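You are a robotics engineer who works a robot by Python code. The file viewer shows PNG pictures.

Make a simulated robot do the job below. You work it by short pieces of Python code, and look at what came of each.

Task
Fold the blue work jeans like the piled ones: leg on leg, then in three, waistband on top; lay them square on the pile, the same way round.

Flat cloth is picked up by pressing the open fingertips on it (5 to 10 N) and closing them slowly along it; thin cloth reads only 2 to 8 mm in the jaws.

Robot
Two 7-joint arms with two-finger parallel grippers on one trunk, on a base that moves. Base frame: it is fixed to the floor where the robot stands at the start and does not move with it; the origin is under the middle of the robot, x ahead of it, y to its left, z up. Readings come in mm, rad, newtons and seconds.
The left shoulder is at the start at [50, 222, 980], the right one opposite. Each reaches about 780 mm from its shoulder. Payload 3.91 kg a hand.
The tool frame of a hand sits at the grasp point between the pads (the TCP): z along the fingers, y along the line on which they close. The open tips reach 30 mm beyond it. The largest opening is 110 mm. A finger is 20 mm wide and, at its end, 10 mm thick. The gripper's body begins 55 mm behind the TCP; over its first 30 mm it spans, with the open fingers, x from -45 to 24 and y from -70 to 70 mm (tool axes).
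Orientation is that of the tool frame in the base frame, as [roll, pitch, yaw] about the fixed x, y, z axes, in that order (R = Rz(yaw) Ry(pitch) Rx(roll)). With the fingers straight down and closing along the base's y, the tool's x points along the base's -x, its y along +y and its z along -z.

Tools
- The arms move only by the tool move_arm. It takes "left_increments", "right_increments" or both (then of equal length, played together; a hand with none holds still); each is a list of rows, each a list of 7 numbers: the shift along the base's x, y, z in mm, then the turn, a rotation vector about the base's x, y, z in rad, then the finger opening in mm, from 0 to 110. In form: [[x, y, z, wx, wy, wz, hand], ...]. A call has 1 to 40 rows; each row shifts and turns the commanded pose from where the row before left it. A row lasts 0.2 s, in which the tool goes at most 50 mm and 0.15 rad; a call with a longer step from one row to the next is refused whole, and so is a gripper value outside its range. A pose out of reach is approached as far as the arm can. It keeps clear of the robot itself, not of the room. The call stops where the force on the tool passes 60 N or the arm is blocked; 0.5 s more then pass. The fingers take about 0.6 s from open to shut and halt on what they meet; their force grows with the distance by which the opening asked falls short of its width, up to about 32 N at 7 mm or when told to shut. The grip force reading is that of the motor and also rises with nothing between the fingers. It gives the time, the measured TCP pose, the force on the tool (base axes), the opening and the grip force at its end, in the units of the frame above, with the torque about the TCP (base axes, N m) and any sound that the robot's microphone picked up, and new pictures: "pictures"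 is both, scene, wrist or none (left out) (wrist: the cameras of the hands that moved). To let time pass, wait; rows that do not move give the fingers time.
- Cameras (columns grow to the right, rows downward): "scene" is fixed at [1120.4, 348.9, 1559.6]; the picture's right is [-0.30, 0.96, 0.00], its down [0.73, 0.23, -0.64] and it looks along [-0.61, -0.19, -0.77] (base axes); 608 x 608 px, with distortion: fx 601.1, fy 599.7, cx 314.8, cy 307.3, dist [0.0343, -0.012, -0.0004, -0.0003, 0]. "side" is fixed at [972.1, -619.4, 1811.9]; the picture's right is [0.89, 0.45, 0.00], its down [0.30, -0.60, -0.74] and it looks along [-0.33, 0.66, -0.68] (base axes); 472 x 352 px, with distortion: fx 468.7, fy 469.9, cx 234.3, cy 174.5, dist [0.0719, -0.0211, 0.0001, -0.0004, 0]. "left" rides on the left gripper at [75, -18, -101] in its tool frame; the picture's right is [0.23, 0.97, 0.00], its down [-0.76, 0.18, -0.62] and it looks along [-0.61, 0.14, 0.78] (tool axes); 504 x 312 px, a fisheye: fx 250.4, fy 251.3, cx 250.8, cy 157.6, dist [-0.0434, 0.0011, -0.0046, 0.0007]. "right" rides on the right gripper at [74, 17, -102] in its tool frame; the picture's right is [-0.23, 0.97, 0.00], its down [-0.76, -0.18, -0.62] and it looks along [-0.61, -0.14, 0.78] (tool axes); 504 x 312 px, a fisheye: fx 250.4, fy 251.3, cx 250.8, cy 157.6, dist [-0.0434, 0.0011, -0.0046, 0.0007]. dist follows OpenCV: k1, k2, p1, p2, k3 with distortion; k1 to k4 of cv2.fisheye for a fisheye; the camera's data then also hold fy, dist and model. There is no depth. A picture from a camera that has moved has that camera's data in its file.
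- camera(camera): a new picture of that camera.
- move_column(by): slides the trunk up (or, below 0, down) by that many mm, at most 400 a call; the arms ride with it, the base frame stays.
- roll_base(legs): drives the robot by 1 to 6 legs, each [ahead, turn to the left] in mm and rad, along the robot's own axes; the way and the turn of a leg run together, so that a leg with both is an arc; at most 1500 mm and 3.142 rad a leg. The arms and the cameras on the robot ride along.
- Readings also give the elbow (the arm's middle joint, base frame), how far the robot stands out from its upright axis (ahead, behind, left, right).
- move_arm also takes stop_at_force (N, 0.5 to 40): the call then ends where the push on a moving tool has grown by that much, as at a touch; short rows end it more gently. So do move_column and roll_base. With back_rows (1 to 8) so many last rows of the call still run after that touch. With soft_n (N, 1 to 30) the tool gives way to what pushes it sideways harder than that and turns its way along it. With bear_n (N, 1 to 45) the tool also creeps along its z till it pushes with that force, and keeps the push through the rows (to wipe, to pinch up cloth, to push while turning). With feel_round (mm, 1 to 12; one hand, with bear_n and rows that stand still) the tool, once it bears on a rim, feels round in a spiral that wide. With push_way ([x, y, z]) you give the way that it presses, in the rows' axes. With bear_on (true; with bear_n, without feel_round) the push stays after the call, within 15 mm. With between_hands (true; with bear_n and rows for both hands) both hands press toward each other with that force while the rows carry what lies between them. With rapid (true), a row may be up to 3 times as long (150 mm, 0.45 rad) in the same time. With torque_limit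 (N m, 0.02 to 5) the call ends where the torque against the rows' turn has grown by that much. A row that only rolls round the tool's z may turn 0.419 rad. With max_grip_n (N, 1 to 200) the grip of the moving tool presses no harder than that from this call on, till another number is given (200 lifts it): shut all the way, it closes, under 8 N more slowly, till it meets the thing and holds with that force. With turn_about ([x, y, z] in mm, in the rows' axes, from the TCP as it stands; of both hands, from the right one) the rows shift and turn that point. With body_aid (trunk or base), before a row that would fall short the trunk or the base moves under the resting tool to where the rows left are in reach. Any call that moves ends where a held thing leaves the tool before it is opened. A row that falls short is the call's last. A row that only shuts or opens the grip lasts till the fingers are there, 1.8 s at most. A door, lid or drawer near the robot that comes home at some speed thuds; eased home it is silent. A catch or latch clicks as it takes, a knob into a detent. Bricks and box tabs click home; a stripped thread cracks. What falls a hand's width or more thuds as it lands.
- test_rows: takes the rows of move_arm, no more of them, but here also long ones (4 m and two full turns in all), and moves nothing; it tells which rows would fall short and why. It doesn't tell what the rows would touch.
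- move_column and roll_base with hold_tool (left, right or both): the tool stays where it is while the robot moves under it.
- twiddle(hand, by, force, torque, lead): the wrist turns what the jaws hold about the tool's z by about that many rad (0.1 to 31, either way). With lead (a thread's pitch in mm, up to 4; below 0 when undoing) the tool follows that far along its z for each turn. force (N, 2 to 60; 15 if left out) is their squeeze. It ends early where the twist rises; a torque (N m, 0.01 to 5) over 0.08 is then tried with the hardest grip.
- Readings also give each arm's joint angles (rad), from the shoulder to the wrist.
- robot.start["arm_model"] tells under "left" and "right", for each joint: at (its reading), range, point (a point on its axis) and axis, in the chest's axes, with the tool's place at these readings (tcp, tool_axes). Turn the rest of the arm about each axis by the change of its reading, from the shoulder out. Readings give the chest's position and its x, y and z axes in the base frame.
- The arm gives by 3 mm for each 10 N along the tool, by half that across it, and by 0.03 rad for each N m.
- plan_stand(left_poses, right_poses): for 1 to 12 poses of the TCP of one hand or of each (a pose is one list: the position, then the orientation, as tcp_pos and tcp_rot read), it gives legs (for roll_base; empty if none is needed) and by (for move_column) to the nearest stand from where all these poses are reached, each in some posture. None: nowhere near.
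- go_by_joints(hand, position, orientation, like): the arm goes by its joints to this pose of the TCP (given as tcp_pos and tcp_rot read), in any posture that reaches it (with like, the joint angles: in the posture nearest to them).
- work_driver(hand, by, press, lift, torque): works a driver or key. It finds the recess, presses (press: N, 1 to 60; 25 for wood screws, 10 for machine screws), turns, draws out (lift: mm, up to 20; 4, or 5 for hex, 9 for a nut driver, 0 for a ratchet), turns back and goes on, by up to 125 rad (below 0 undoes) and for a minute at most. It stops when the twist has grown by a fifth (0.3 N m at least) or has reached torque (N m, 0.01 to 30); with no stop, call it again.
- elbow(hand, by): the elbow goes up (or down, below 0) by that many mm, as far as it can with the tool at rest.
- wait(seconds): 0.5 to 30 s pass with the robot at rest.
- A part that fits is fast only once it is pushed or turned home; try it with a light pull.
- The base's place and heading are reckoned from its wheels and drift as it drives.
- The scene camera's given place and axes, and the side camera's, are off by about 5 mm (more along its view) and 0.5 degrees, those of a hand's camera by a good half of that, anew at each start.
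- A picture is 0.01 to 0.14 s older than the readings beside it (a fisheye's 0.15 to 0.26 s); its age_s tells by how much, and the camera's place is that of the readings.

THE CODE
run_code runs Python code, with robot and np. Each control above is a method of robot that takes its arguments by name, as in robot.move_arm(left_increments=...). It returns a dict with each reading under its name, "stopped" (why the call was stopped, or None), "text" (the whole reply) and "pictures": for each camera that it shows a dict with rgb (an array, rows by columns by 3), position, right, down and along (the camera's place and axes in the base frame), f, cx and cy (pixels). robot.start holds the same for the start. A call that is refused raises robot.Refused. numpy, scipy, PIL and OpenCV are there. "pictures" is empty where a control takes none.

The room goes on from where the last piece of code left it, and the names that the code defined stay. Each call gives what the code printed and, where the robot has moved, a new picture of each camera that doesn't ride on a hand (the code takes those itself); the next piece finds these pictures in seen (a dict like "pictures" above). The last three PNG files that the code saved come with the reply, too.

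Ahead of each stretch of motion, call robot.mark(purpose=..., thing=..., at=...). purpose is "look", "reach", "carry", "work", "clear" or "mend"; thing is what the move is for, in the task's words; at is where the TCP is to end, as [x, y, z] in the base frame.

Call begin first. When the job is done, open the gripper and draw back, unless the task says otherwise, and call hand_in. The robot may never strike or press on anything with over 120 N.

Request:
begin()

```text
The code runs in /workdir/runs/start0.
time: 0.0
left_tcp_pos: [324.3, 240.1, 1136.6]
left_tcp_rot: [-3.142, 0.0, 3.142]
left_contact_force: [0.0, 0.0, 0.0]
left_ft_torque: [0.0, 0.0, 0.0]
left_width: 110.0
left_gripper_force: 0.1
left_joint angles: [-0.195, 2.464, 0.857, 1.571, -0.623, 1.915, -2.466]
left_elbow: [110.0, 397.0, 1214.0]
right_tcp_pos: [334.1, -70.3, 1083.9]
right_tcp_rot: [-3.142, 0.0, 3.14]
right_contact_force: [0.0, 0.0, 0.0]
right_ft_torque: [0.0, 0.0, 0.0]
right_width: 110.0
right_gripper_force: 0.1
right_joint angles: [2.599, 0.398, -1.871, 1.602, -0.641, 1.71, -2.018]
right_elbow: [201.0, -320.0, 1218.0]
trunk travel left (down, up): [-222.0, 261.0]
robot x, y, heading: [1.5, 0.9, 0.001]
stands out: [380.0, 290.0, 470.0, 390.0]
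chest position: [0.0, 0.0, 979.8]
chest axes: [[1.0, 0.0, 0.0], [0.0, 1.0, 0.0], [0.0, 0.0, 1.0]]
at 0 s; pictures: scene, side
```

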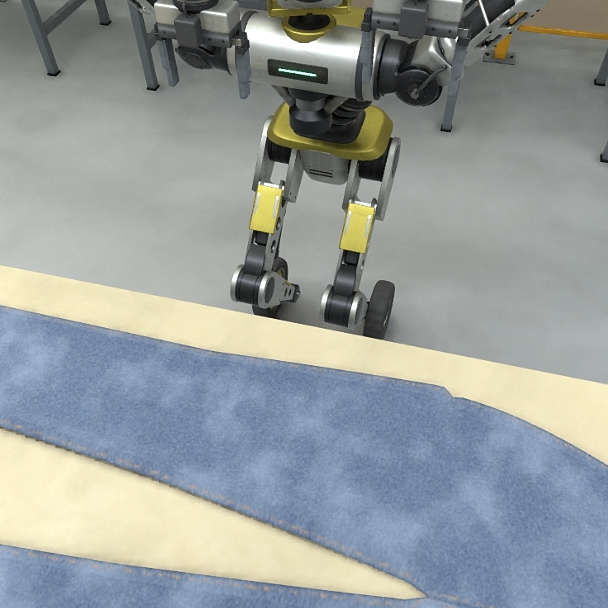

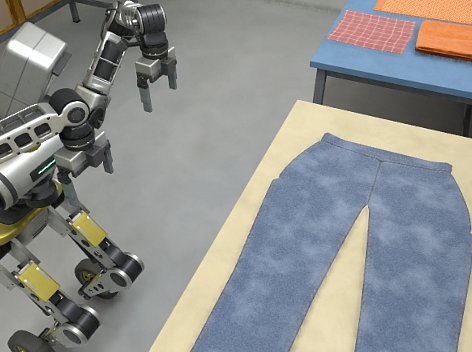

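```python
import cv2, json, pickle
from PIL import Image
print(robot.start.keys())
print(robot.start['text'] if 'text' in robot.start else '')
print(robot.start['arm_model'])
P={}
for c in ['scene','side','left','right']:
    r=robot.camera(camera=c)
    P[c]=r['pictures'][c]
    print(c,{k:v for k,v in P[c].items() if k!='rgb'})
def save(p,name,s=2):
    im=p['rgb'] if isinstance(p,dict) else p
    Image.fromarray(cv2.resize(im,None,fx=s,fy=s,interpolation=cv2.INTER_CUBIC)).save(name)
save(P['left'],'left.png');save(P['right'],'right.png');save(P['side'],'side.png',2.5)
```

```text
dict_keys(['stopped', 'text', 'time', 'left_tcp_pos', 'left_tcp_rot', 'left_contact_force', 'left_ft_torque', 'left_width', 'left_gripper_force', 'left_joint angles', 'left_elbow', 'right_tcp_pos', 'right_tcp_rot', 'right_contact_force', 'right_ft_torque', 'right_width', 'right_gripper_force', 'right_joint angles', 'right_elbow', 'trunk travel left (down, up)', 'robot x, y, heading', 'stands out', 'chest position', 'chest axes', 'pictures', 'arm_model'])
time: 0.0
left_tcp_pos: [324.3, 240.1, 1136.6]
left_tcp_rot: [-3.142, 0.0, 3.142]
left_contact_force: [0.0, 0.0, 0.0]
left_ft_torque: [0.0, 0.0, 0.0]
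left_width: 110.0
left_gripper_force: 0.1
left_joint angles: [-0.195, 2.464, 0.857, 1.571, -0.623, 1.915, -2.466]
left_elbow: [110.0, 397.0, 1214.0]
right_tcp_pos: [334.1, -70.3, 1083.9]
right_tcp_rot: [-3.142, 0.0, 3.14]
right_contact_force: [0.0, 0.0, 0.0]
right_ft_torque: [0.0, 0.0, 0.0]
right_width: 110.0
right_gripper_force: 0.1
right_joint angles: [2.599, 0.398, -1.871, 1.602, -0.641, 1.71, -2.018]
right_elbow: [201.0, -320.0, 1218.0]
trunk travel left (down, up): [-222.0, 261.0]
robot x, y, heading: [1.5, 0.9, 0.001]
stands out: [380.0, 290.0, 470.0, 390.0]
chest position: [0.0, 0.0, 979.8]
chest axes: [[1.0, 0.0, 0.0], [0.0, 1.0, 0.0], [0.0, 0.0, 1.0]]
{'left': {'at': [-0.19548, 2.46423, 0.85608, 1.5701, -0.62291, 1.91515, -2.46563], 'range': [[-1.15192, 2.96706], [-0.40143, 2.56563], [-2.56563, 2.56563], [0.03491, 2.51327], [-2.86234, 2.86234], [-2.00713, 2.00713], [-3.00197, 3.00197]], 'point': [[50.0, 157.8, 0.0], [50.0, 222.2, 0.0], [63.5, 278.2, 68.2], [109.7, 397.0, 234.2], [180.5, 355.3, 280.6], [324.4, 240.2, 346.8], [324.4, 240.1, 291.8]], 'axis': [[0.0, -1.0, 0.0], [0.981, 0.0, -0.1942], [-0.1513, -0.6268, -0.7644], [0.6612, 0.5107, -0.5496], [-0.7349, 0.5881, -0.3377], [0.6249, 0.7807, -0.0006], [0.0003, 0.0005, 1.0]], 'slides': [False, False, False, False, False, False, False], 'tcp': [324.3, 240.1, 156.8], 'tool_axes': [[-1.0, -0.0008, 0.0003], [-0.0008, 1.0, -0.0005], [-0.0003, -0.0005, -1.0]]}, 'right': {'at': [2.59827, 0.39863, -1.87082, 1.60274, -0.64088, 1.71025, -2.0176], 'range': [[-1.15192, 2.96706], [-0.40143, 2.56563], [-2.56563, 2.56563], [0.03491, 2.51327], [-2.86234, 2.86234], [-2.00713, 2.00713], [-3.00197, 3.00197]], 'point': [[50.0, -157.8, 0.0], [50.0, -222.2, 0.0], [92.5, -256.9, 70.4], [200.7, -320.1, 238.1], [250.0, -245.1, 266.8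], [334.1, -70.3, 294.1], [334.1, -70.3, 239.1]], 'axis': [[0.0, -1.0, 0.0], [0.856, 0.0, -0.517], [0.4764, -0.3881, 0.7889], [-0.7585, 0.2723, 0.592], [0.4292, 0.8924, 0.1393], [-0.9012, 0.4334, -0.0001], [0.0002, 0.0002, -1.0]], 'slides': [False, False, False, False, False, False, False], 'tcp': [334.1, -70.3, 104.1], 'tool_axes': [[-1.0, 0.0014, -0.0002], [0.0014, 1.0, 0.0002], [0.0002, 0.0002, -1.0]]}}
scene {'position': array([1120.4,  348.9, 1559.6]), 'right': array([-0.2954,  0.9554,  0.    ]), 'down': array([ 0.7321,  0.2264, -0.6424]), 'along': array([-0.6138, -0.1898, -0.7663]), 'f': 601.1, 'cx': 314.8, 'cy': 307.3, 'fy': 599.7, 'dist': array([ 0.0343, -0.012 , -0.0004, -0.0003,  0.    ]), 'model': 'radial', 'age_s': 0.117}
side {'position': array([ 972.1, -619.4, 1811.9]), 'right': array([0.8949, 0.4462, 0.    ]), 'down': array([ 0.3012, -0.6042, -0.7377]), 'along': array([-0.3292,  0.6602, -0.6751]), 'f': 468.7, 'cx': 234.3, 'cy': 174.5, 'fy': 469.9, 'dist': array([ 0.0719, -0.0211,  0.0001, -0.0004,  0.    ]), 'model': 'radial', 'age_s': 0.1}
left {'position': array([ 249.8,  222.1, 1238.3]), 'right': array([-2.286e-01,  9.736e-01,  6.000e-04]), 'down': array([0.7611, 0.1783, 0.6235]), 'along': array([ 0.607 ,  0.143 , -0.7818]), 'f': 250.4, 'cx': 250.8, 'cy': 157.6, 'fy': 251.3, 'dist': array([-0.0434,  0.0011, -0.0046,  0.0007]), 'model': 'fisheye', 'age_s': 0.173}
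right {'position': array([ 260.9,  -53.8, 1185.5]), 'right': array([0.228 , 0.9736, 0.0013]), 'down': array([ 0.761 , -0.179 ,  0.6235]), 'along': array([ 0.6073, -0.1412, -0.7818]), 'f': 250.4, 'cx': 250.8, 'cy': 157.6, 'fy': 251.3, 'dist': array([-0.0434,  0.0011, -0.0046,  0.0007]), 'model': 'fisheye', 'age_s': 0.184}
at 0 s; pictures: left.png, right.png, side.png
```

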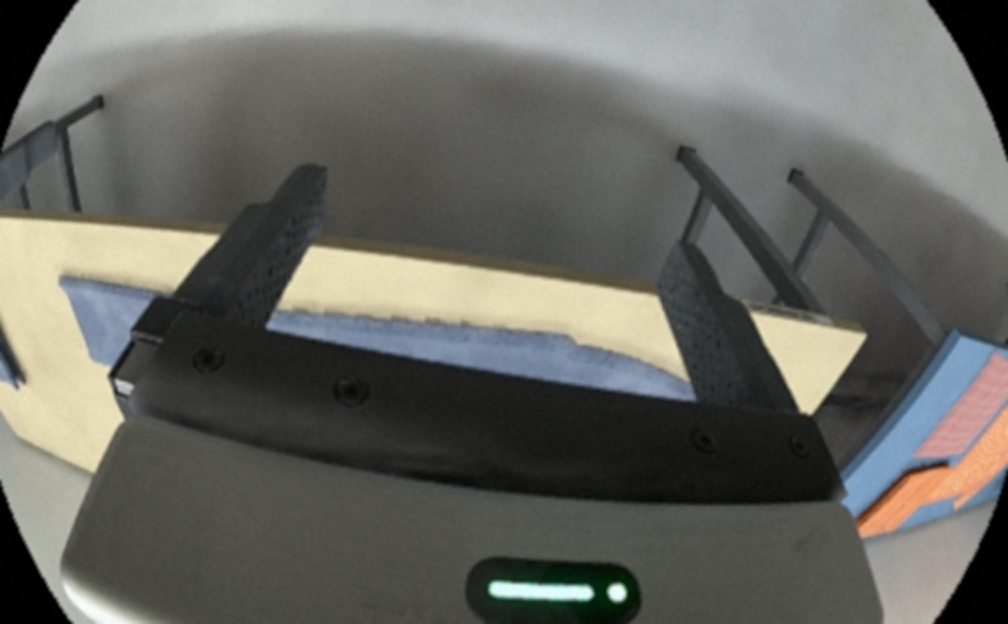

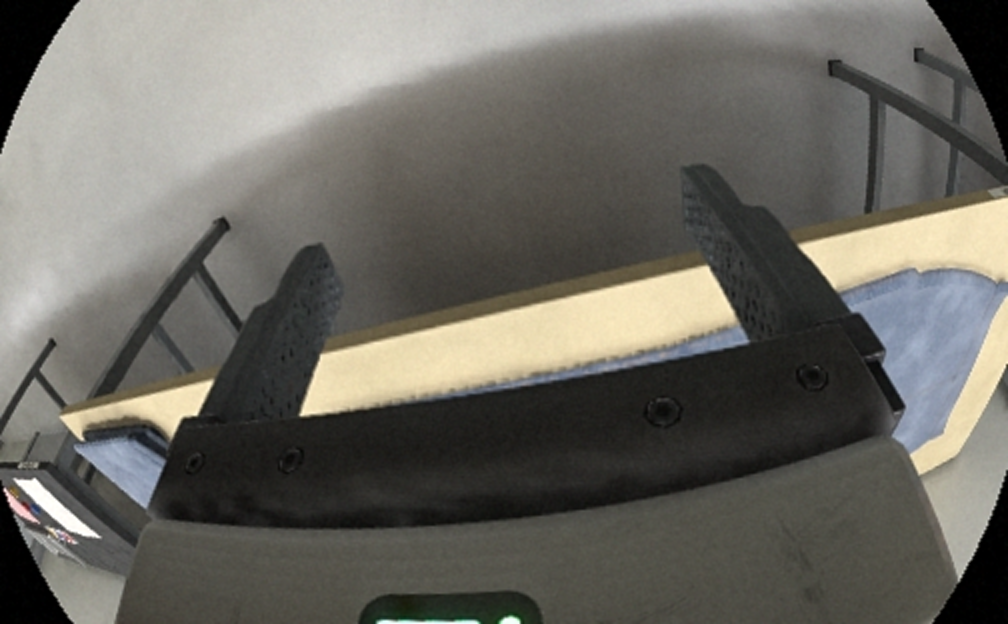

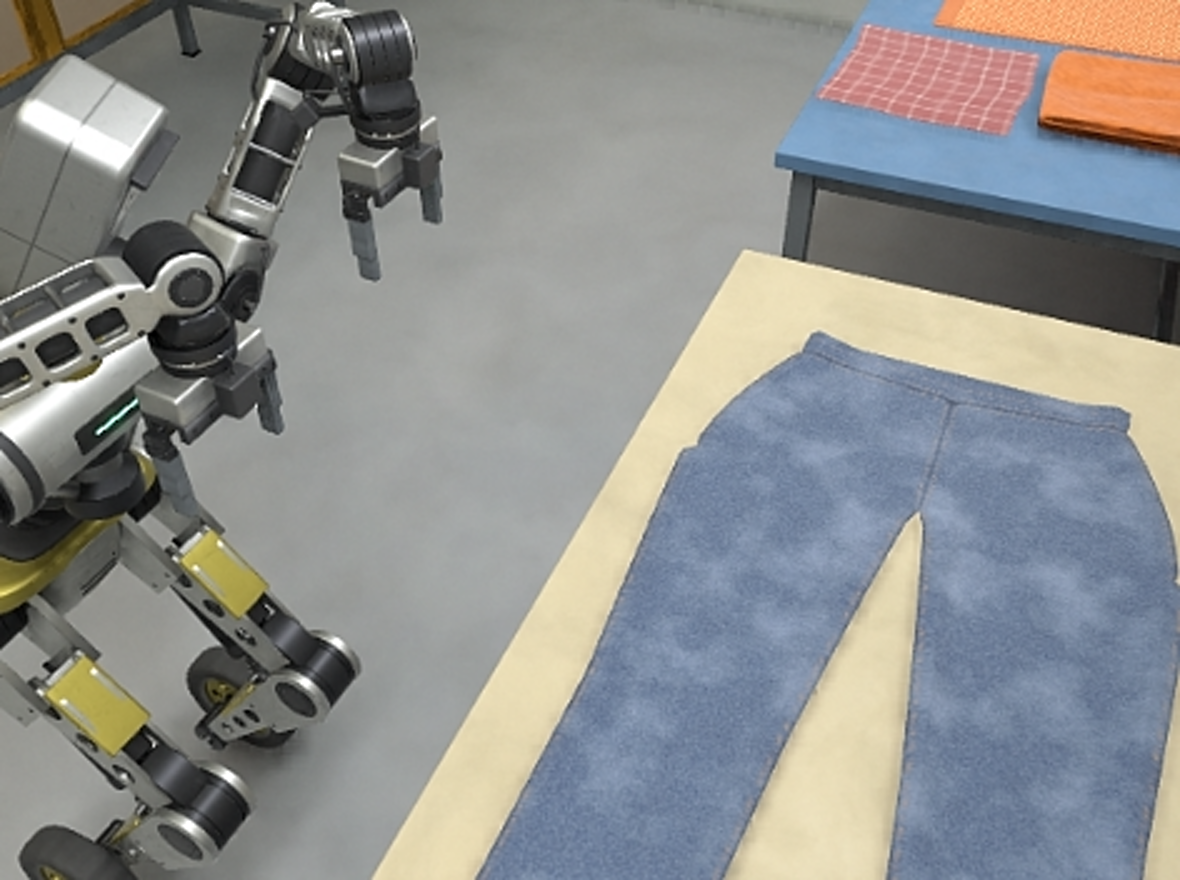

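```python
def Rm(p): return np.array([p['right'],p['down'],p['along']],float)
def Kof(p): return np.array([[p['f'],0,p['cx']],[0,p['fy'],p['cy']],[0,0,1]],float)
def proj(p,X):
    X=np.asarray(X,float).reshape(-1,3)
    c=(X-p['position'])@Rm(p).T
    d=np.asarray(p['dist'],float)
    if p['model']=='fisheye':
        r=np.hypot(c[:,0],c[:,1]); th=np.arctan2(r,c[:,2])
        td=th*(1+d[0]*th**2+d[1]*th**4+d[2]*th**6+d[3]*th**8)
        s=td/np.maximum(r,1e-9)
        u=p['f']*c[:,0]*s+p['cx']; v=p['fy']*c[:,1]*s+p['cy']
        bad=th>1.35
    else:
        x=c[:,0]/c[:,2];y=c[:,1]/c[:,2];r2=x*x+y*y
        k=1+d[0]*r2+d[1]*r2**2+d[4]*r2**3
        xd=x*k+2*d[2]*x*y+d[3]*(r2+2*x*x); yd=y*k+d[2]*(r2+2*y*y)+2*d[3]*x*y
        u=p['f']*xd+p['cx']; v=p['fy']*yd+p['cy']
        bad=(c[:,2]<=0)|(r2>1.2)
    u=np.where(bad,-1e4,u);v=np.where(bad,-1e4,v)
    return np.stack([u,v],1)
def ray(p,uv):
    uv=np.asarray(uv,float).reshape(-1,2)
    d=np.asarray(p['dist'],float)
    if p['model']=='fisheye':
        x=(uv[:,0]-p['cx'])/p['f'];y=(uv[:,1]-p['cy'])/p['fy'];td=np.hypot(x,y);th=td.copy()
        for i in range(30):
            f=th*(1+d[0]*th**2+d[1]*th**4+d[2]*th**6+d[3]*th**8)-td
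            g=1+3*d[0]*th**2+5*d[1]*th**4+7*d[2]*th**6+9*d[3]*th**8
            th-=f/g
        s=np.sin(th)/np.maximum(td,1e-9)
        c=np.stack([x*s,y*s,np.cos(th)],1)
    else:
        n=cv2.undistortPoints(uv.reshape(-1,1,2),Kof(p),d).reshape(-1,2)
        c=np.c_[n,np.ones(len(n))]
    w=c@Rm(p); return w/np.linalg.norm(w,axis=1,keepdims=True)
def onz(p,uv,z):
    w=ray(p,uv); t=(z-p['position'][2])/w[:,2]
    return p['position']+w*t[:,None]
def tri(obs):
    A=np.zeros((3,3));b=np.zeros(3)
    for p,uv in obs:
        w=ray(p,uv)[0];M=np.eye(3)-np.outer(w,w);A+=M;b+=M@p['position']
    X=np.linalg.solve(A,b)
    return X,[np.linalg.norm(np.cross(X-p['position'],ray(p,uv)[0])) for p,uv in obs]
def ortho(p,z,xr=(300,1300),yr=(-1200,900),res=2.0,grid=100):
    # up = +x, left = +y
    xs=np.arange(xr[1],xr[0],-res); ys=np.arange(yr[1],yr[0],-res)
    Y,X=np.meshgrid(ys,xs)
    uv=proj(p,np.stack([X.ravel(),Y.ravel(),np.full(X.size,z)],1)).astype(np.float32)
    im=cv2.remap(p['rgb'],uv[:,0].reshape(X.shape),uv[:,1].reshape(X.shape),cv2.INTER_CUBIC,borderValue=(0,0,0))
    im=np.ascontiguousarray(im)
    if grid:
        ov=im.copy()
        for x in range(int(np.ceil(xr[0]/grid))*grid,xr[1]+1,grid):
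            r=int(round((xr[1]-x)/res)); cv2.line(ov,(0,r),(im.shape[1],r),(255,0,0),1)
        for y in range(int(np.ceil(yr[0]/grid))*grid,yr[1]+1,grid):
            c=int(round((yr[1]-y)/res)); cv2.line(ov,(c,0),(c,im.shape[0]),(255,0,0),1)
        im=cv2.addWeighted(im,0.72,ov,0.28,0)
        for x in range(int(np.ceil(xr[0]/grid))*grid,xr[1]+1,grid):
            r=int(round((xr[1]-x)/res)); cv2.putText(im,str(x),(2,r-2),0,0.38,(255,0,255),1)
        for y in range(int(np.ceil(yr[0]/grid))*grid,yr[1]+1,grid):
            c=int(round((yr[1]-y)/res)); cv2.putText(im,str(y),(c+2,im.shape[0]-4),0,0.38,(255,0,255),1)
    return im
P0=dict(P)
print(tri([(P['scene'],(427,597)),(P['side'],(367.2,205))]))
print(tri([(P['scene'],(452,396)),(P['side'],(278.5,178.5))]))
print(tri([(P['left'],(433,168)),(P['side'],(297.5,100))]))
print(tri([(P['left'],(289,171)),(P['right'],(459,136))]))
save(P['scene'],'scene.png',2)
im=P['right']['rgb'][180:300,0:120]
save(im,'r_crop.png',8)
```

```text
(array([895.23091584, 416.62816801, 808.10252024]), [np.float64(3.006240266750695), np.float64(3.0062402667507917)])
(array([618.69044546, 402.98514692, 810.40738518]), [np.float64(2.7378796466891147), np.float64(2.7378796466888704)])
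(array([508.67613665, 850.66580409, 798.48929042]), [np.float64(5.721390170756277), np.float64(5.721390170756426)])
(array([606.7477427 , 397.66943181, 804.79132327]), [np.float64(1.4586323709995725), np.float64(1.4586323709996556)])
at 0 s; pictures: scene.png, r_crop.png
```

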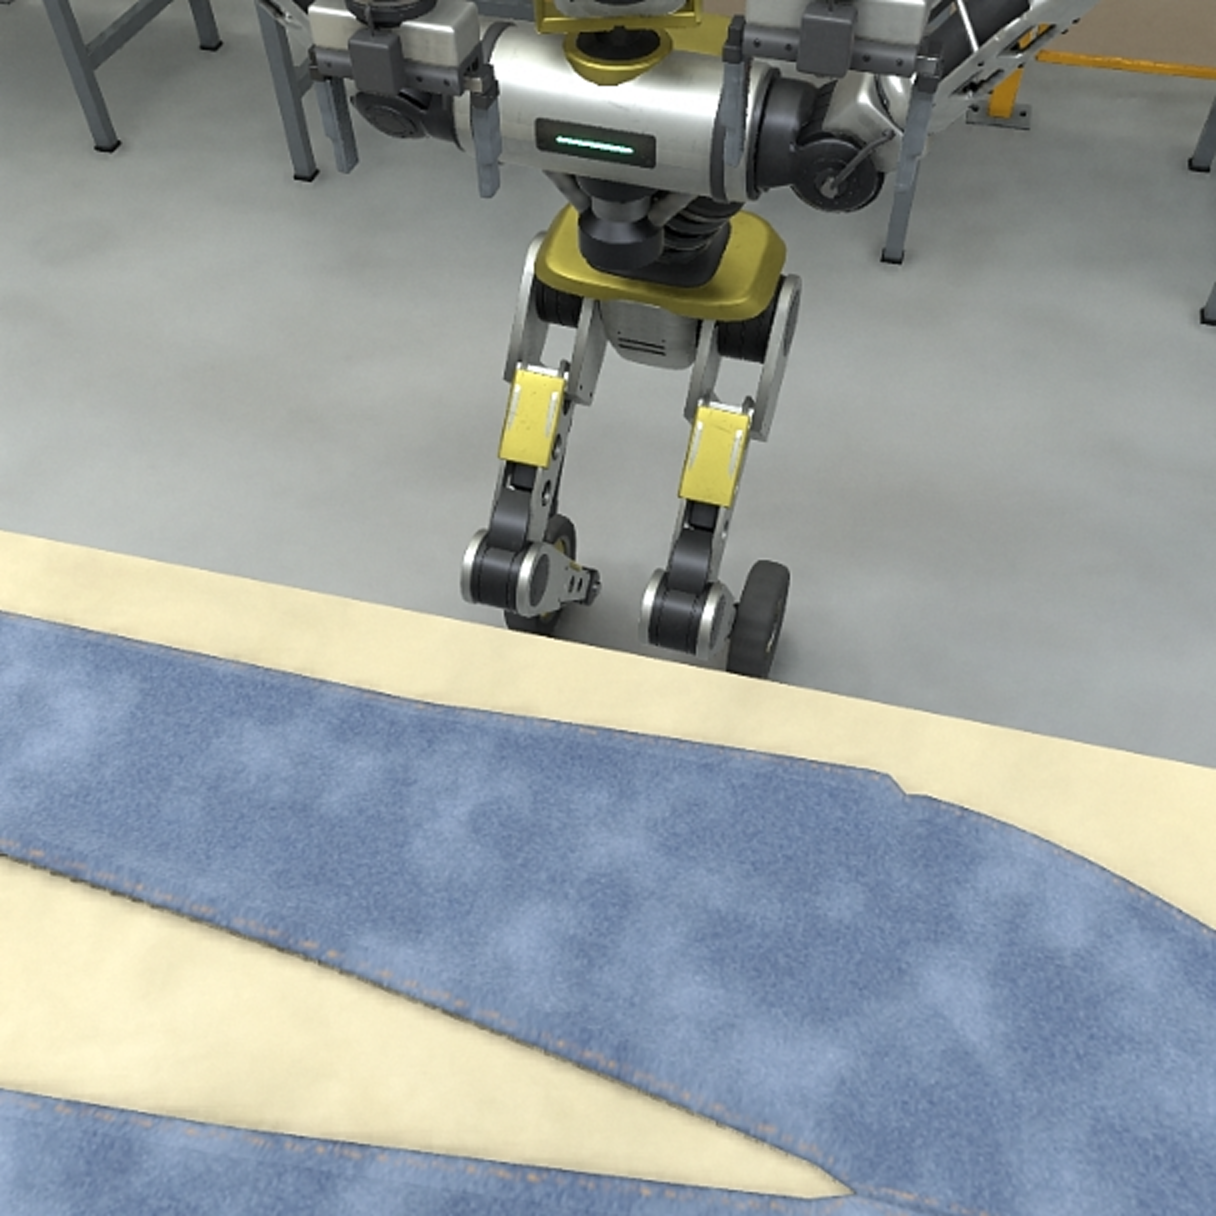

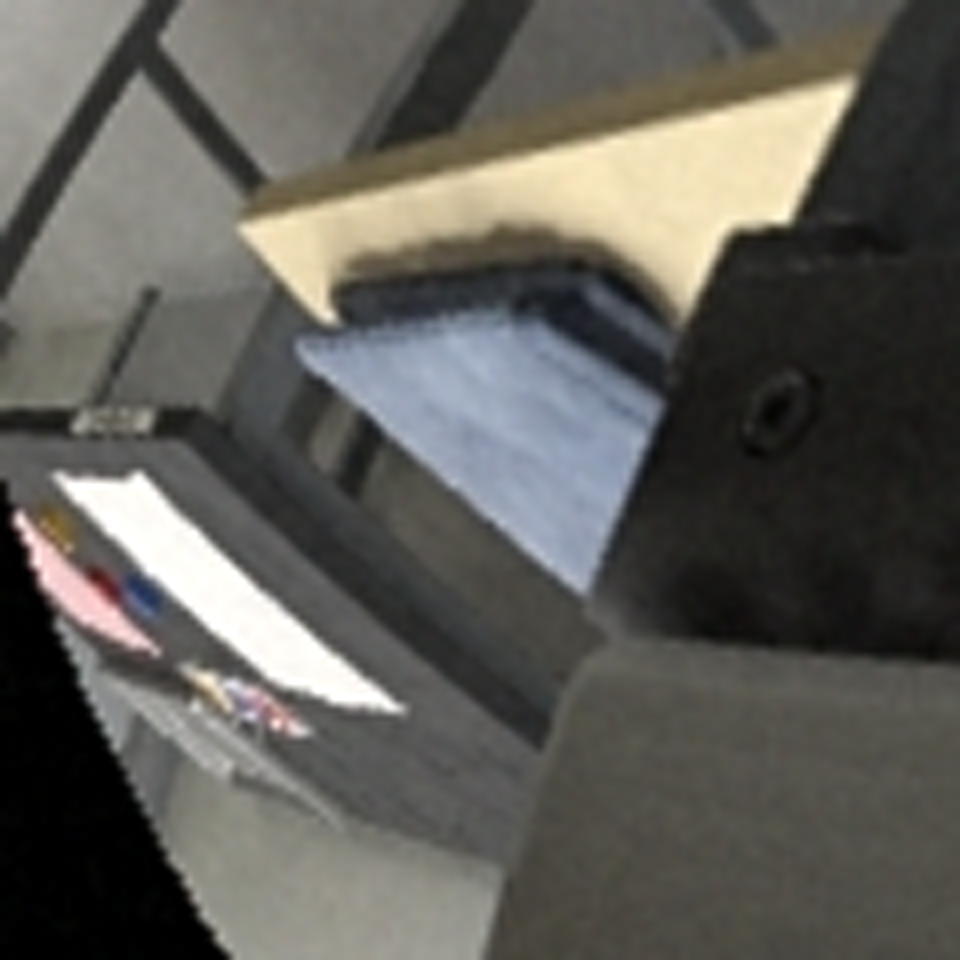

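```python
zt=804
A=[ortho(P0[c],zt,(400,1400),(-1300,950),2.0) for c in ['scene','side','left','right']]
Image.fromarray(np.vstack(A[:2])).save('o1.png')
Image.fromarray(np.vstack(A[2:])).save('o2.png')
```

```text
at 0 s; pictures: o1.png, o2.png
```

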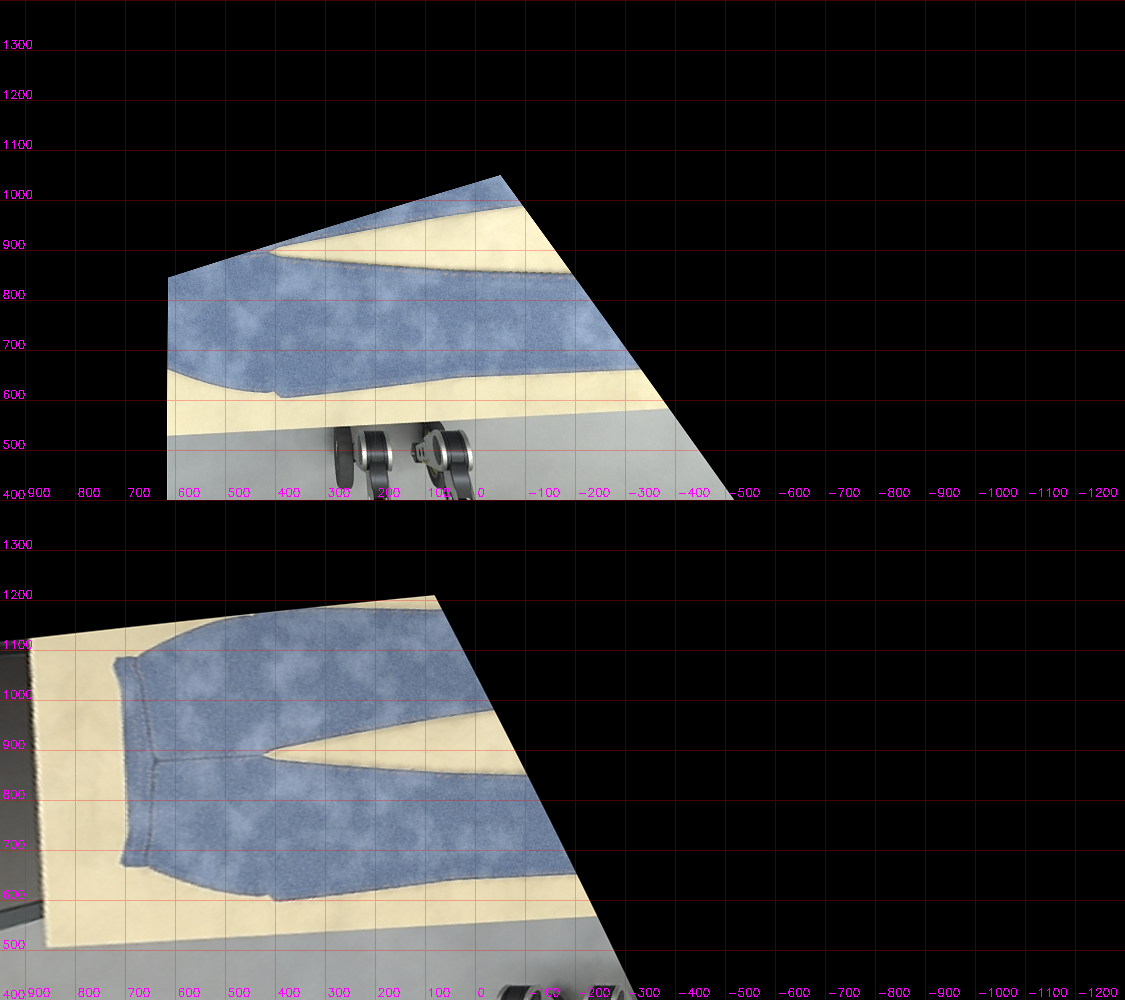

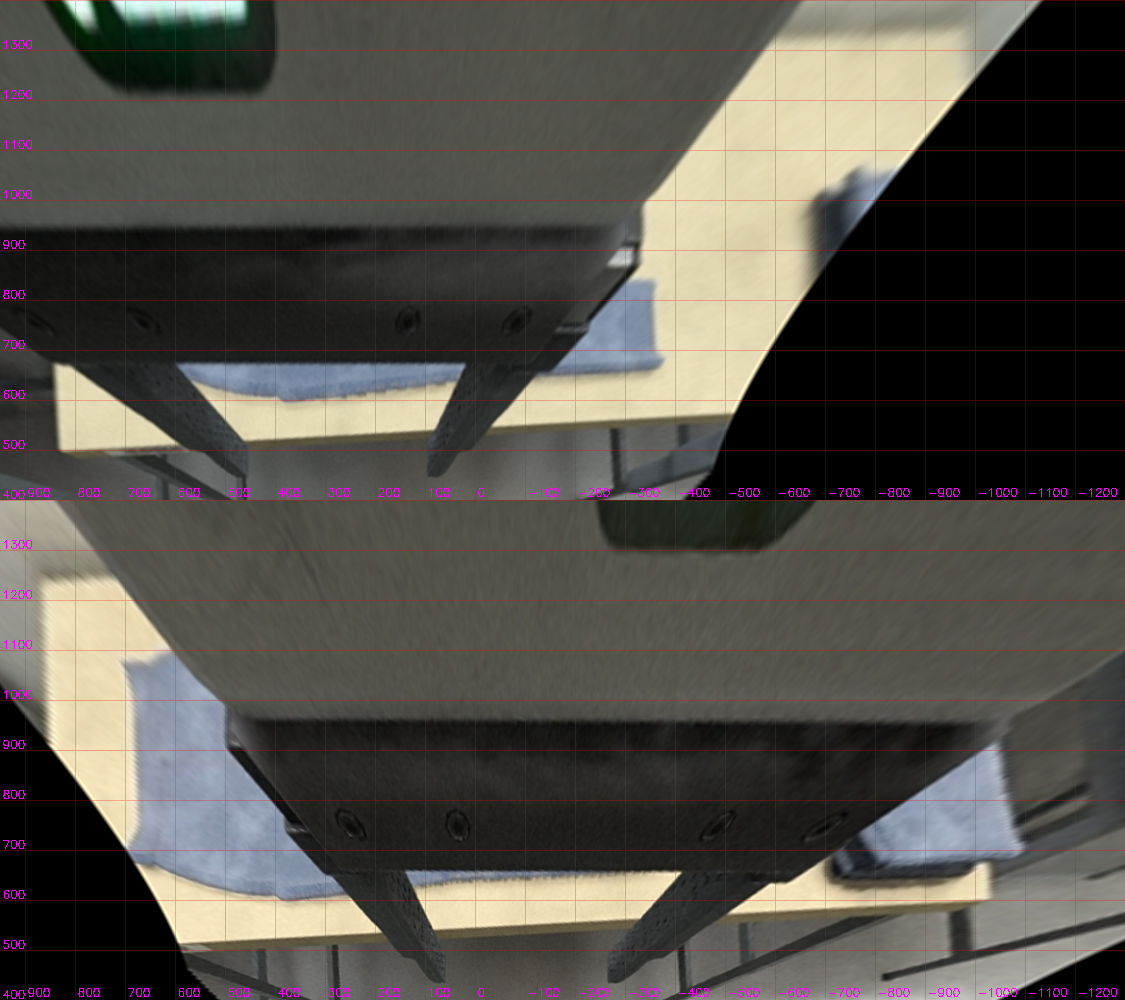

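```python
def crop(p,x0,y0,x1,y1,s,name,step=20):
    im=cv2.resize(p['rgb'][y0:y1,x0:x1],None,fx=s,fy=s,interpolation=cv2.INTER_CUBIC)
    for x in range((x0//step+1)*step,x1,step):
        X=int((x-x0+0.5)*s);cv2.line(im,(X,0),(X,8),(255,0,0),1);cv2.putText(im,str(x),(X-10,20),0,0.4,(255,0,0),1)
    for y in range((y0//step+1)*step,y1,step):
        Y=int((y-y0+0.5)*s);cv2.line(im,(0,Y),(8,Y),(255,0,0),1);cv2.putText(im,str(y),(10,Y+4),0,0.4,(255,0,0),1)
    Image.fromarray(im).save(name)
crop(P0['scene'],200,0,440,350,3,'a.png')
crop(P0['side'],0,100,180,352,4,'b.png')
print(tri([(P0['scene'],(297,72)),(P0['side'],(44,168))]))
```

```text
(array([ 98.13306503,  -1.60492221, 970.07461453]), [np.float64(1.9794304011104593), np.float64(1.9794304011104746)])
at 0 s; pictures: a.png, b.png
```

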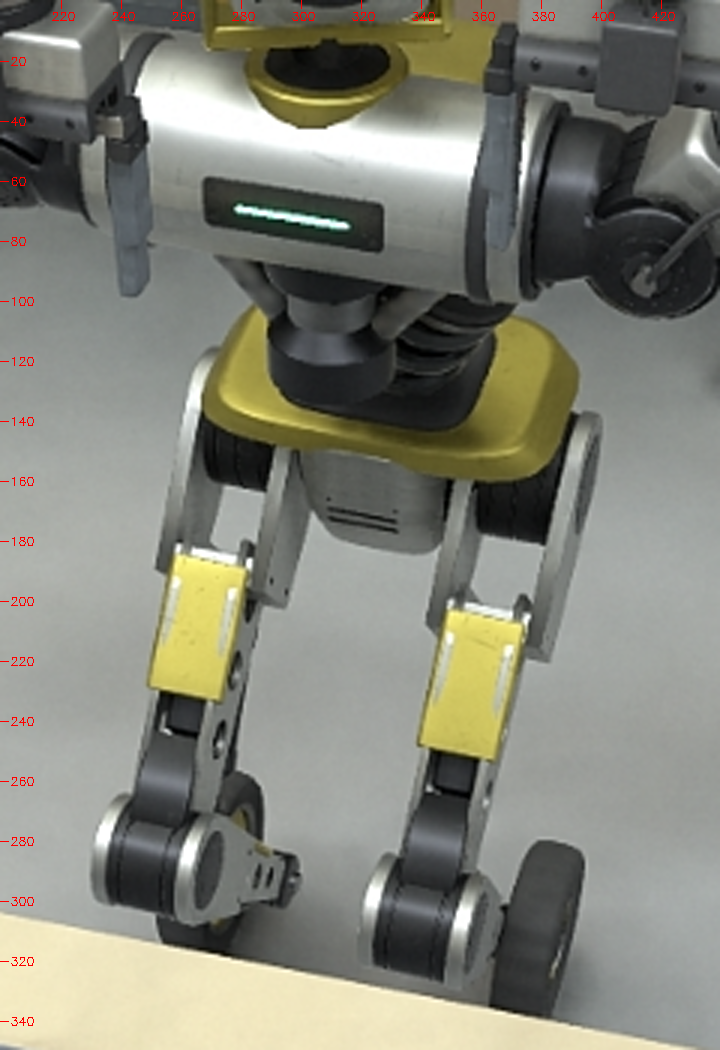

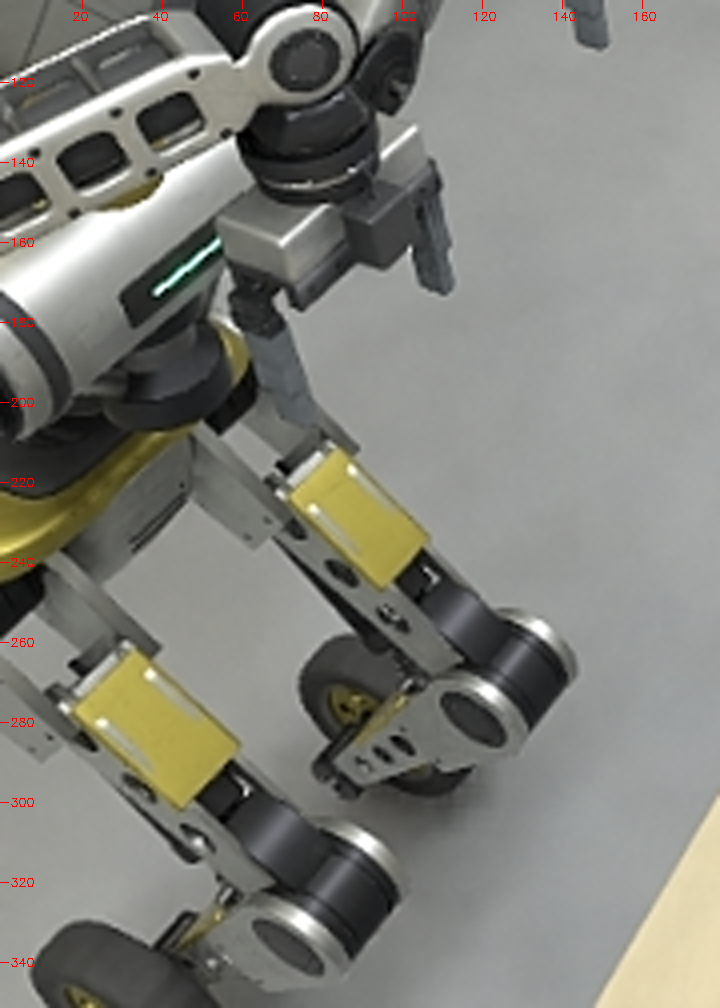

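```python
for n,a,b in [('thigh top',(350,204),(73,222)),('thigh bot',(340,249),(96,246)),('knee L inner centre',(322,302),(117,278)),('vent',(311,173),(39,230)),('waist front',(308,128),(45,200))]:
    print(n,tri([(P0['scene'],a),(P0['side'],b)]))
from scipy.spatial.transform import Rotation as Rot
def rpy(R): return Rot.from_matrix(R).as_euler('xyz')
def Rof(e): return Rot.from_euler('xyz',e).as_matrix()
Rdown=np.diag([-1.,1,-1])
def Rtool(yaw=0,tilt=0,spin=0):
    # tilt>0: fingers point forward (along yaw direction)
    return Rot.from_euler('z',yaw).as_matrix()@Rot.from_euler('y',-tilt).as_matrix()@Rot.from_euler('z',spin).as_matrix()@Rdown
print(Rtool(0,0.5)[:,2])
for tilt in [0,0.5,0.8,1.0]:
  for (xl,xr) in [(1070,1180),(690,690)]:
    e=list(rpy(Rtool(0.05,tilt)))
    try:
        r=robot.plan_stand(left_poses=[[xl,650,834]+e],right_poses=[[xr,-280,834]+e])
        print(tilt,xl,xr,r['text'])
    except Exception as ex: print(ex)
```

```text
thigh top (array([  6.32766732,  97.54781177, 603.70095129]), [np.float64(7.220437029593117), np.float64(7.220437029593205)])
thigh bot (array([ 83.62116406,  96.18747844, 521.30785692]), [np.float64(6.024247407779747), np.float64(6.024247407779771)])
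knee L inner centre (array([166.05107614,  76.81233441, 408.19220691]), [np.float64(8.038073046322813), np.float64(8.038073046322554)])
vent (array([-20.84942435,  -8.9141272 , 655.79849825]), [np.float64(10.150256689589844), np.float64(10.150256689590066)])
waist front (array([ 45.05614029,   2.94333938, 818.12042933]), [np.float64(3.8977029655131736), np.float64(3.8977029655130435)])
[ 0.47942554  0.         -0.87758256]
0 1070 1180 legs: None
by: None
0 690 690 legs: [[0.0, 0.464], [335.4, 0.0], [0.0, -0.464]]
by: 0.0
0.5 1070 1180 legs: None
by: None
0.5 690 690 legs: [[0.0, 0.588], [270.4, 0.0], [0.0, -0.588]]
by: 0.0
0.8 1070 1180 legs: None
by: None
0.8 690 690 legs: [[0.0, 0.785], [212.1, 0.0], [0.0, -0.785]]
by: 0.0
1.0 1070 1180 legs: [[0.0, 0.321], [474.3, 0.0], [0.0, -0.059]]
by: -100.0
1.0 690 690 legs: [[0.0, 0.785], [212.1, 0.0], [0.0, -0.785]]
by: 0.0
at 0 s; pictures: scene, side
```

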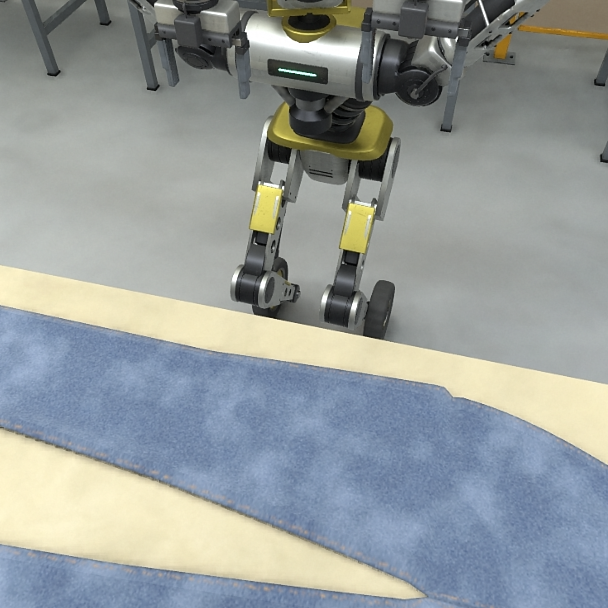

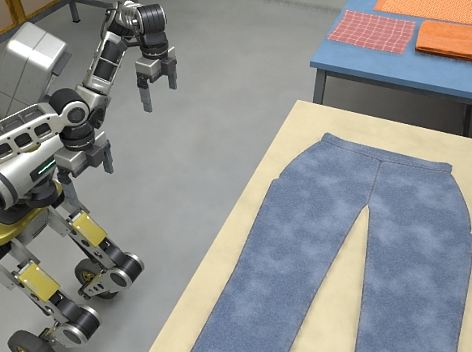

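```python
from scipy.spatial.transform import Slerp
from scipy.interpolate import PchipInterpolator, CubicSpline
S=dict(robot.start)
def upd(r):
    for k,v in r.items():
        if k not in('pictures',): S[k]=v
    return r
def pose(h): return np.array(S[h+'_tcp_pos'],float),Rof(S[h+'_tcp_rot'])
def brief(r=None):
    r=r or S
    print('t',r.get('time'),'stopped',r.get('stopped'),'base',r.get('robot x, y, heading'),'chest',r.get('chest position'))
    for h in('left','right'):
        if h+'_tcp_pos' in r:
            print(' ',h,r[h+'_tcp_pos'],r[h+'_tcp_rot'],'F',r[h+'_contact_force'],'w',r[h+'_width'],'g',r[h+'_gripper_force'],'elb',r.get(h+'_elbow'))
W={'left':110.,'right':110.}
def curve(h,wps,start=None):
    # wps: list of (pos,R,width); returns a function of s in [0,len(wps)]
    p0,R0=start if start else pose(h)
    ps=[p0];Rs=[R0];ws=[W[h]]
    for p,R,w in wps:
        ps.append(np.array(p,float) if p is not None else ps[-1]);Rs.append(R if R is not None else Rs[-1]);ws.append(w if w is not None else ws[-1])
    t=np.arange(len(ps))
    return np.array(ps),Rs,np.array(ws,float)
def plan(L=None,R=None,v=40,wv=0.12,ease=True,n=None):
    cs={h:curve(h,w) for h,w in(('left',L),('right',R)) if w}
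    m=len(next(iter(cs.values()))[0])
    seg=np.zeros(m-1)
    for ps,Rs,ws in cs.values():
        for i in range(m-1):
            seg[i]=max(seg[i],np.linalg.norm(ps[i+1]-ps[i])/v,Rot.from_matrix(Rs[i+1]@Rs[i].T).magnitude()/wv,0.3)
    T=np.r_[0,np.cumsum(seg)]
    N=n or max(1,int(np.ceil(T[-1]))+(1 if ease and T[-1]>2 else 0))
    while True:
        if ease and N>3:
            sp=np.ones(N);sp[0]=sp[-1]=0.5;tt=np.r_[0,np.cumsum(sp)]/sp.sum()*T[-1]
        else: tt=np.linspace(0,T[-1],N+1)
        tt=np.clip(tt,0,T[-1])
        out={};ok=True
        for h,(ps,Rs,ws) in cs.items():
            pp=PchipInterpolator(T,ps)(tt) if m>2 else ps[0]+np.outer(tt/T[-1],ps[1]-ps[0])
            rr=Slerp(T,Rot.from_matrix(np.array(Rs)))(tt)
            ww=np.interp(tt,T,ws)
            rows=[list(pp[i+1]-pp[i])+list((rr[i+1]*rr[i].inv()).as_rotvec())+[float(np.clip(ww[i+1],0,110))] for i in range(N)]
            a=np.array(rows)
            if np.linalg.norm(a[:,:3],axis=1).max()>49.5 or np.linalg.norm(a[:,3:6],axis=1).max()>0.148: ok=False
            out[h+'_increments']=[[float(x) for x in r] for r in rows]
        if ok: return out
        N+=1
def go(rows,**kw):
    N=len(next(iter(rows.values())))
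    for i in range(0,N,40):
        part={k:v[i:i+40] for k,v in rows.items()}
        r=upd(robot.move_arm(**part,**kw))
        for k,v in part.items(): W[k.split('_')[0]]=v[-1][6]
        if r['stopped']: break
    brief(r); return r
def test(rows):
    r=robot.test_rows(**rows); print(len(next(iter(rows.values()))),'rows:',r['text']); return r
rows=plan(R=[((480,-650,1180),Rtool(-0.42,0.55),110)])
test(rows)
```

```text
17 rows: right hand would fall short: row 14, 15, 16, 17 (row 14: joint 7 at its end (1 is at the shoulder); short by 33.0 mm and 0.035 rad; the last pose is in reach with the trunk moved by 200.0 mm; with body_aid the robot looks for a place from which the rows are in reach)
at 0 s; pictures: scene, side
```

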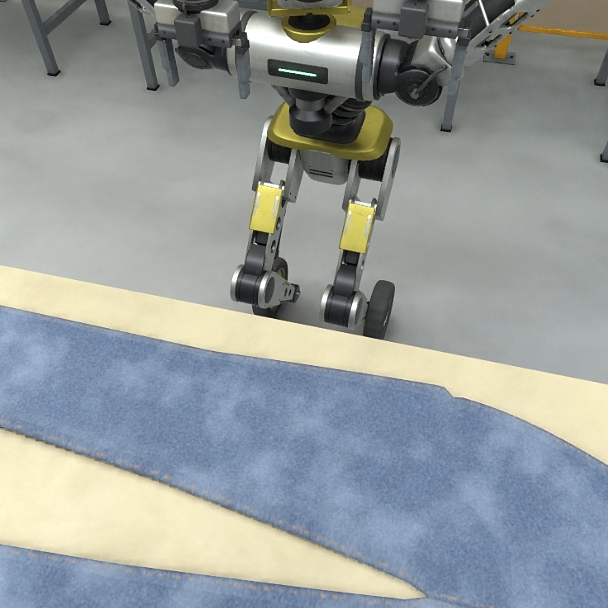

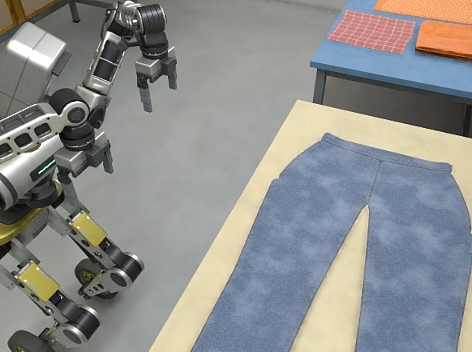

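```python
from scipy.optimize import least_squares
AM=robot.start['arm_model']
def fk(h,q,full=False):
    m=AM[h];R=np.eye(3);t=np.zeros(3);pts=[]
    for i in range(7):
        a=np.array(m['axis'][i]);a/=np.linalg.norm(a);p=np.array(m['point'][i])
        pts.append(R@p+t)
        Ri=Rot.from_rotvec(a*(q[i]-m['at'][i])).as_matrix()
        t=t+R@(p-Ri@p);R=R@Ri
    P=R@np.array(m['tcp'])+t;RR=R@np.array(m['tool_axes']).T
    return (P,RR,pts) if full else (P,RR)
def chest(base=None,cz=None):
    b=base if base is not None else S['robot x, y, heading']
    return np.array([b[0],b[1],cz if cz else S['chest position'][2]]),Rot.from_euler('z',b[2]).as_matrix()
def ik(h,p,R,q0,base=None,cz=None,reg=0.5):
    c,Rc=chest(base,cz);pl=Rc.T@(np.array(p,float)-c);Rl=Rc.T@R
    rg=np.array(AM[h]['range']);q0=np.clip(q0,rg[:,0]+0.031,rg[:,1]-0.031)
    def f(q):
        P,RR=fk(h,q)
        return np.r_[P-pl,200*Rot.from_matrix(RR@Rl.T).as_rotvec(),reg*(q-q0)]
    s=least_squares(f,q0,bounds=(rg[:,0]+0.03,rg[:,1]-0.03),max_nfev=60)
    e=f(s.x);return s.x,np.linalg.norm(e[:3]),np.linalg.norm(e[3:6])/200
for tgt in [((450,-600,1150),Rtool(-0.45,0.55)),((450,-600,1130),Rtool(-0.3,0.6)),((480,-550,1150),Rtool(-0.55,0.55)),((500,-500,1180),Rtool(-0.6,0.6))]:
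    q,e1,e2=ik('right',*tgt,np.array(S['right_joint angles']));print(np.round(q,2),e1,e2)
    test(plan(R=[tgt+(110,)]))
```

```text
[ 2.65  1.01 -2.11  0.84 -1.57  1.66 -2.97] 7.716442142340908 0.049889042411927445
15 rows: right hand would fall short: row 15 (row 15: joint 7 at its end (1 is at the shoulder); short by 19.0 mm and 0.017 rad; another posture of the arm reaches the last pose; with body_aid the robot looks for a place from which the rows are in reach)
[ 2.71  1.14 -2.14  1.05 -1.57  1.58 -2.97] 13.43681200739599 0.09955769390089853
15 rows: right hand would fall short: row 14, 15 (row 14: joint 7 at its end (1 is at the shoulder); short by 28.0 mm and 0.035 rad; another posture of the arm reaches the last pose; with body_aid the robot looks for a place from which the rows are in reach)
[ 2.67  0.84 -2.37  0.83 -1.35  1.58 -2.83] 0.0021056180544942633 8.504105925281425e-06
14 rows: every row is in reach
[ 2.67  0.72 -2.37  0.83 -1.33  1.58 -2.69] 0.002074243936732864 8.129330740737757e-06
13 rows: every row is in reach
at 0 s; pictures: scene, side
```

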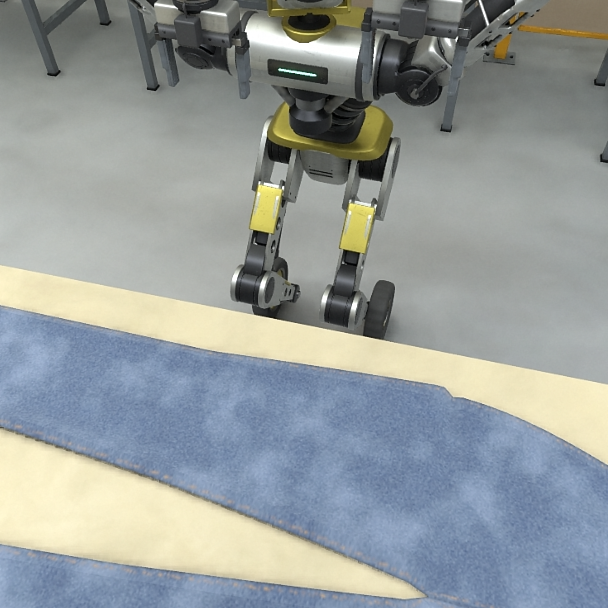

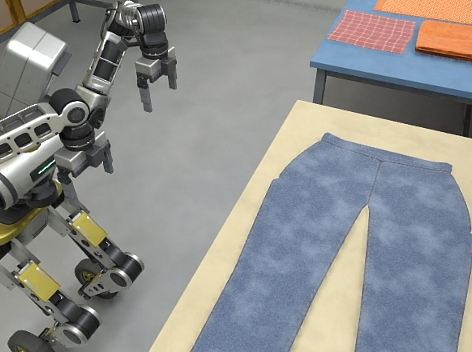

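```python
rows=plan(R=[((500,-540,1170),Rtool(-0.62,0.56),110)])
r=test(rows)
if 'every row' in r['text']:
    robot.mark(purpose='look',thing='pile of folded jeans',at=[500,-540,1170])
    go(rows)
    P1=robot.camera(camera='right')['pictures']['right']
    save(P1,'r.png',2.5)
    Image.fromarray(ortho(P1,860,(500,1200),(-1150,-450),0.8)).save('o.png')
```

```text
14 rows: every row is in reach
t 3.4 stopped None base [1.5, 0.9, 0.001] chest [0.0, 0.0, 979.6]
  left [324.3, 240.1, 1136.6] [-3.142, 0.0, 3.142] F [0.4, -0.2, 0.5] w 110.0 g 0.0 elb [110.0, 397.0, 1214.0]
  right [500.0, -539.7, 1169.8] [3.138, 0.56, 2.525] F [-0.2, -0.4, -0.7] w 110.0 g 0.1 elb [195.0, -409.0, 1161.0]
at 3 s; pictures: scene, side, r.png, o.png
```

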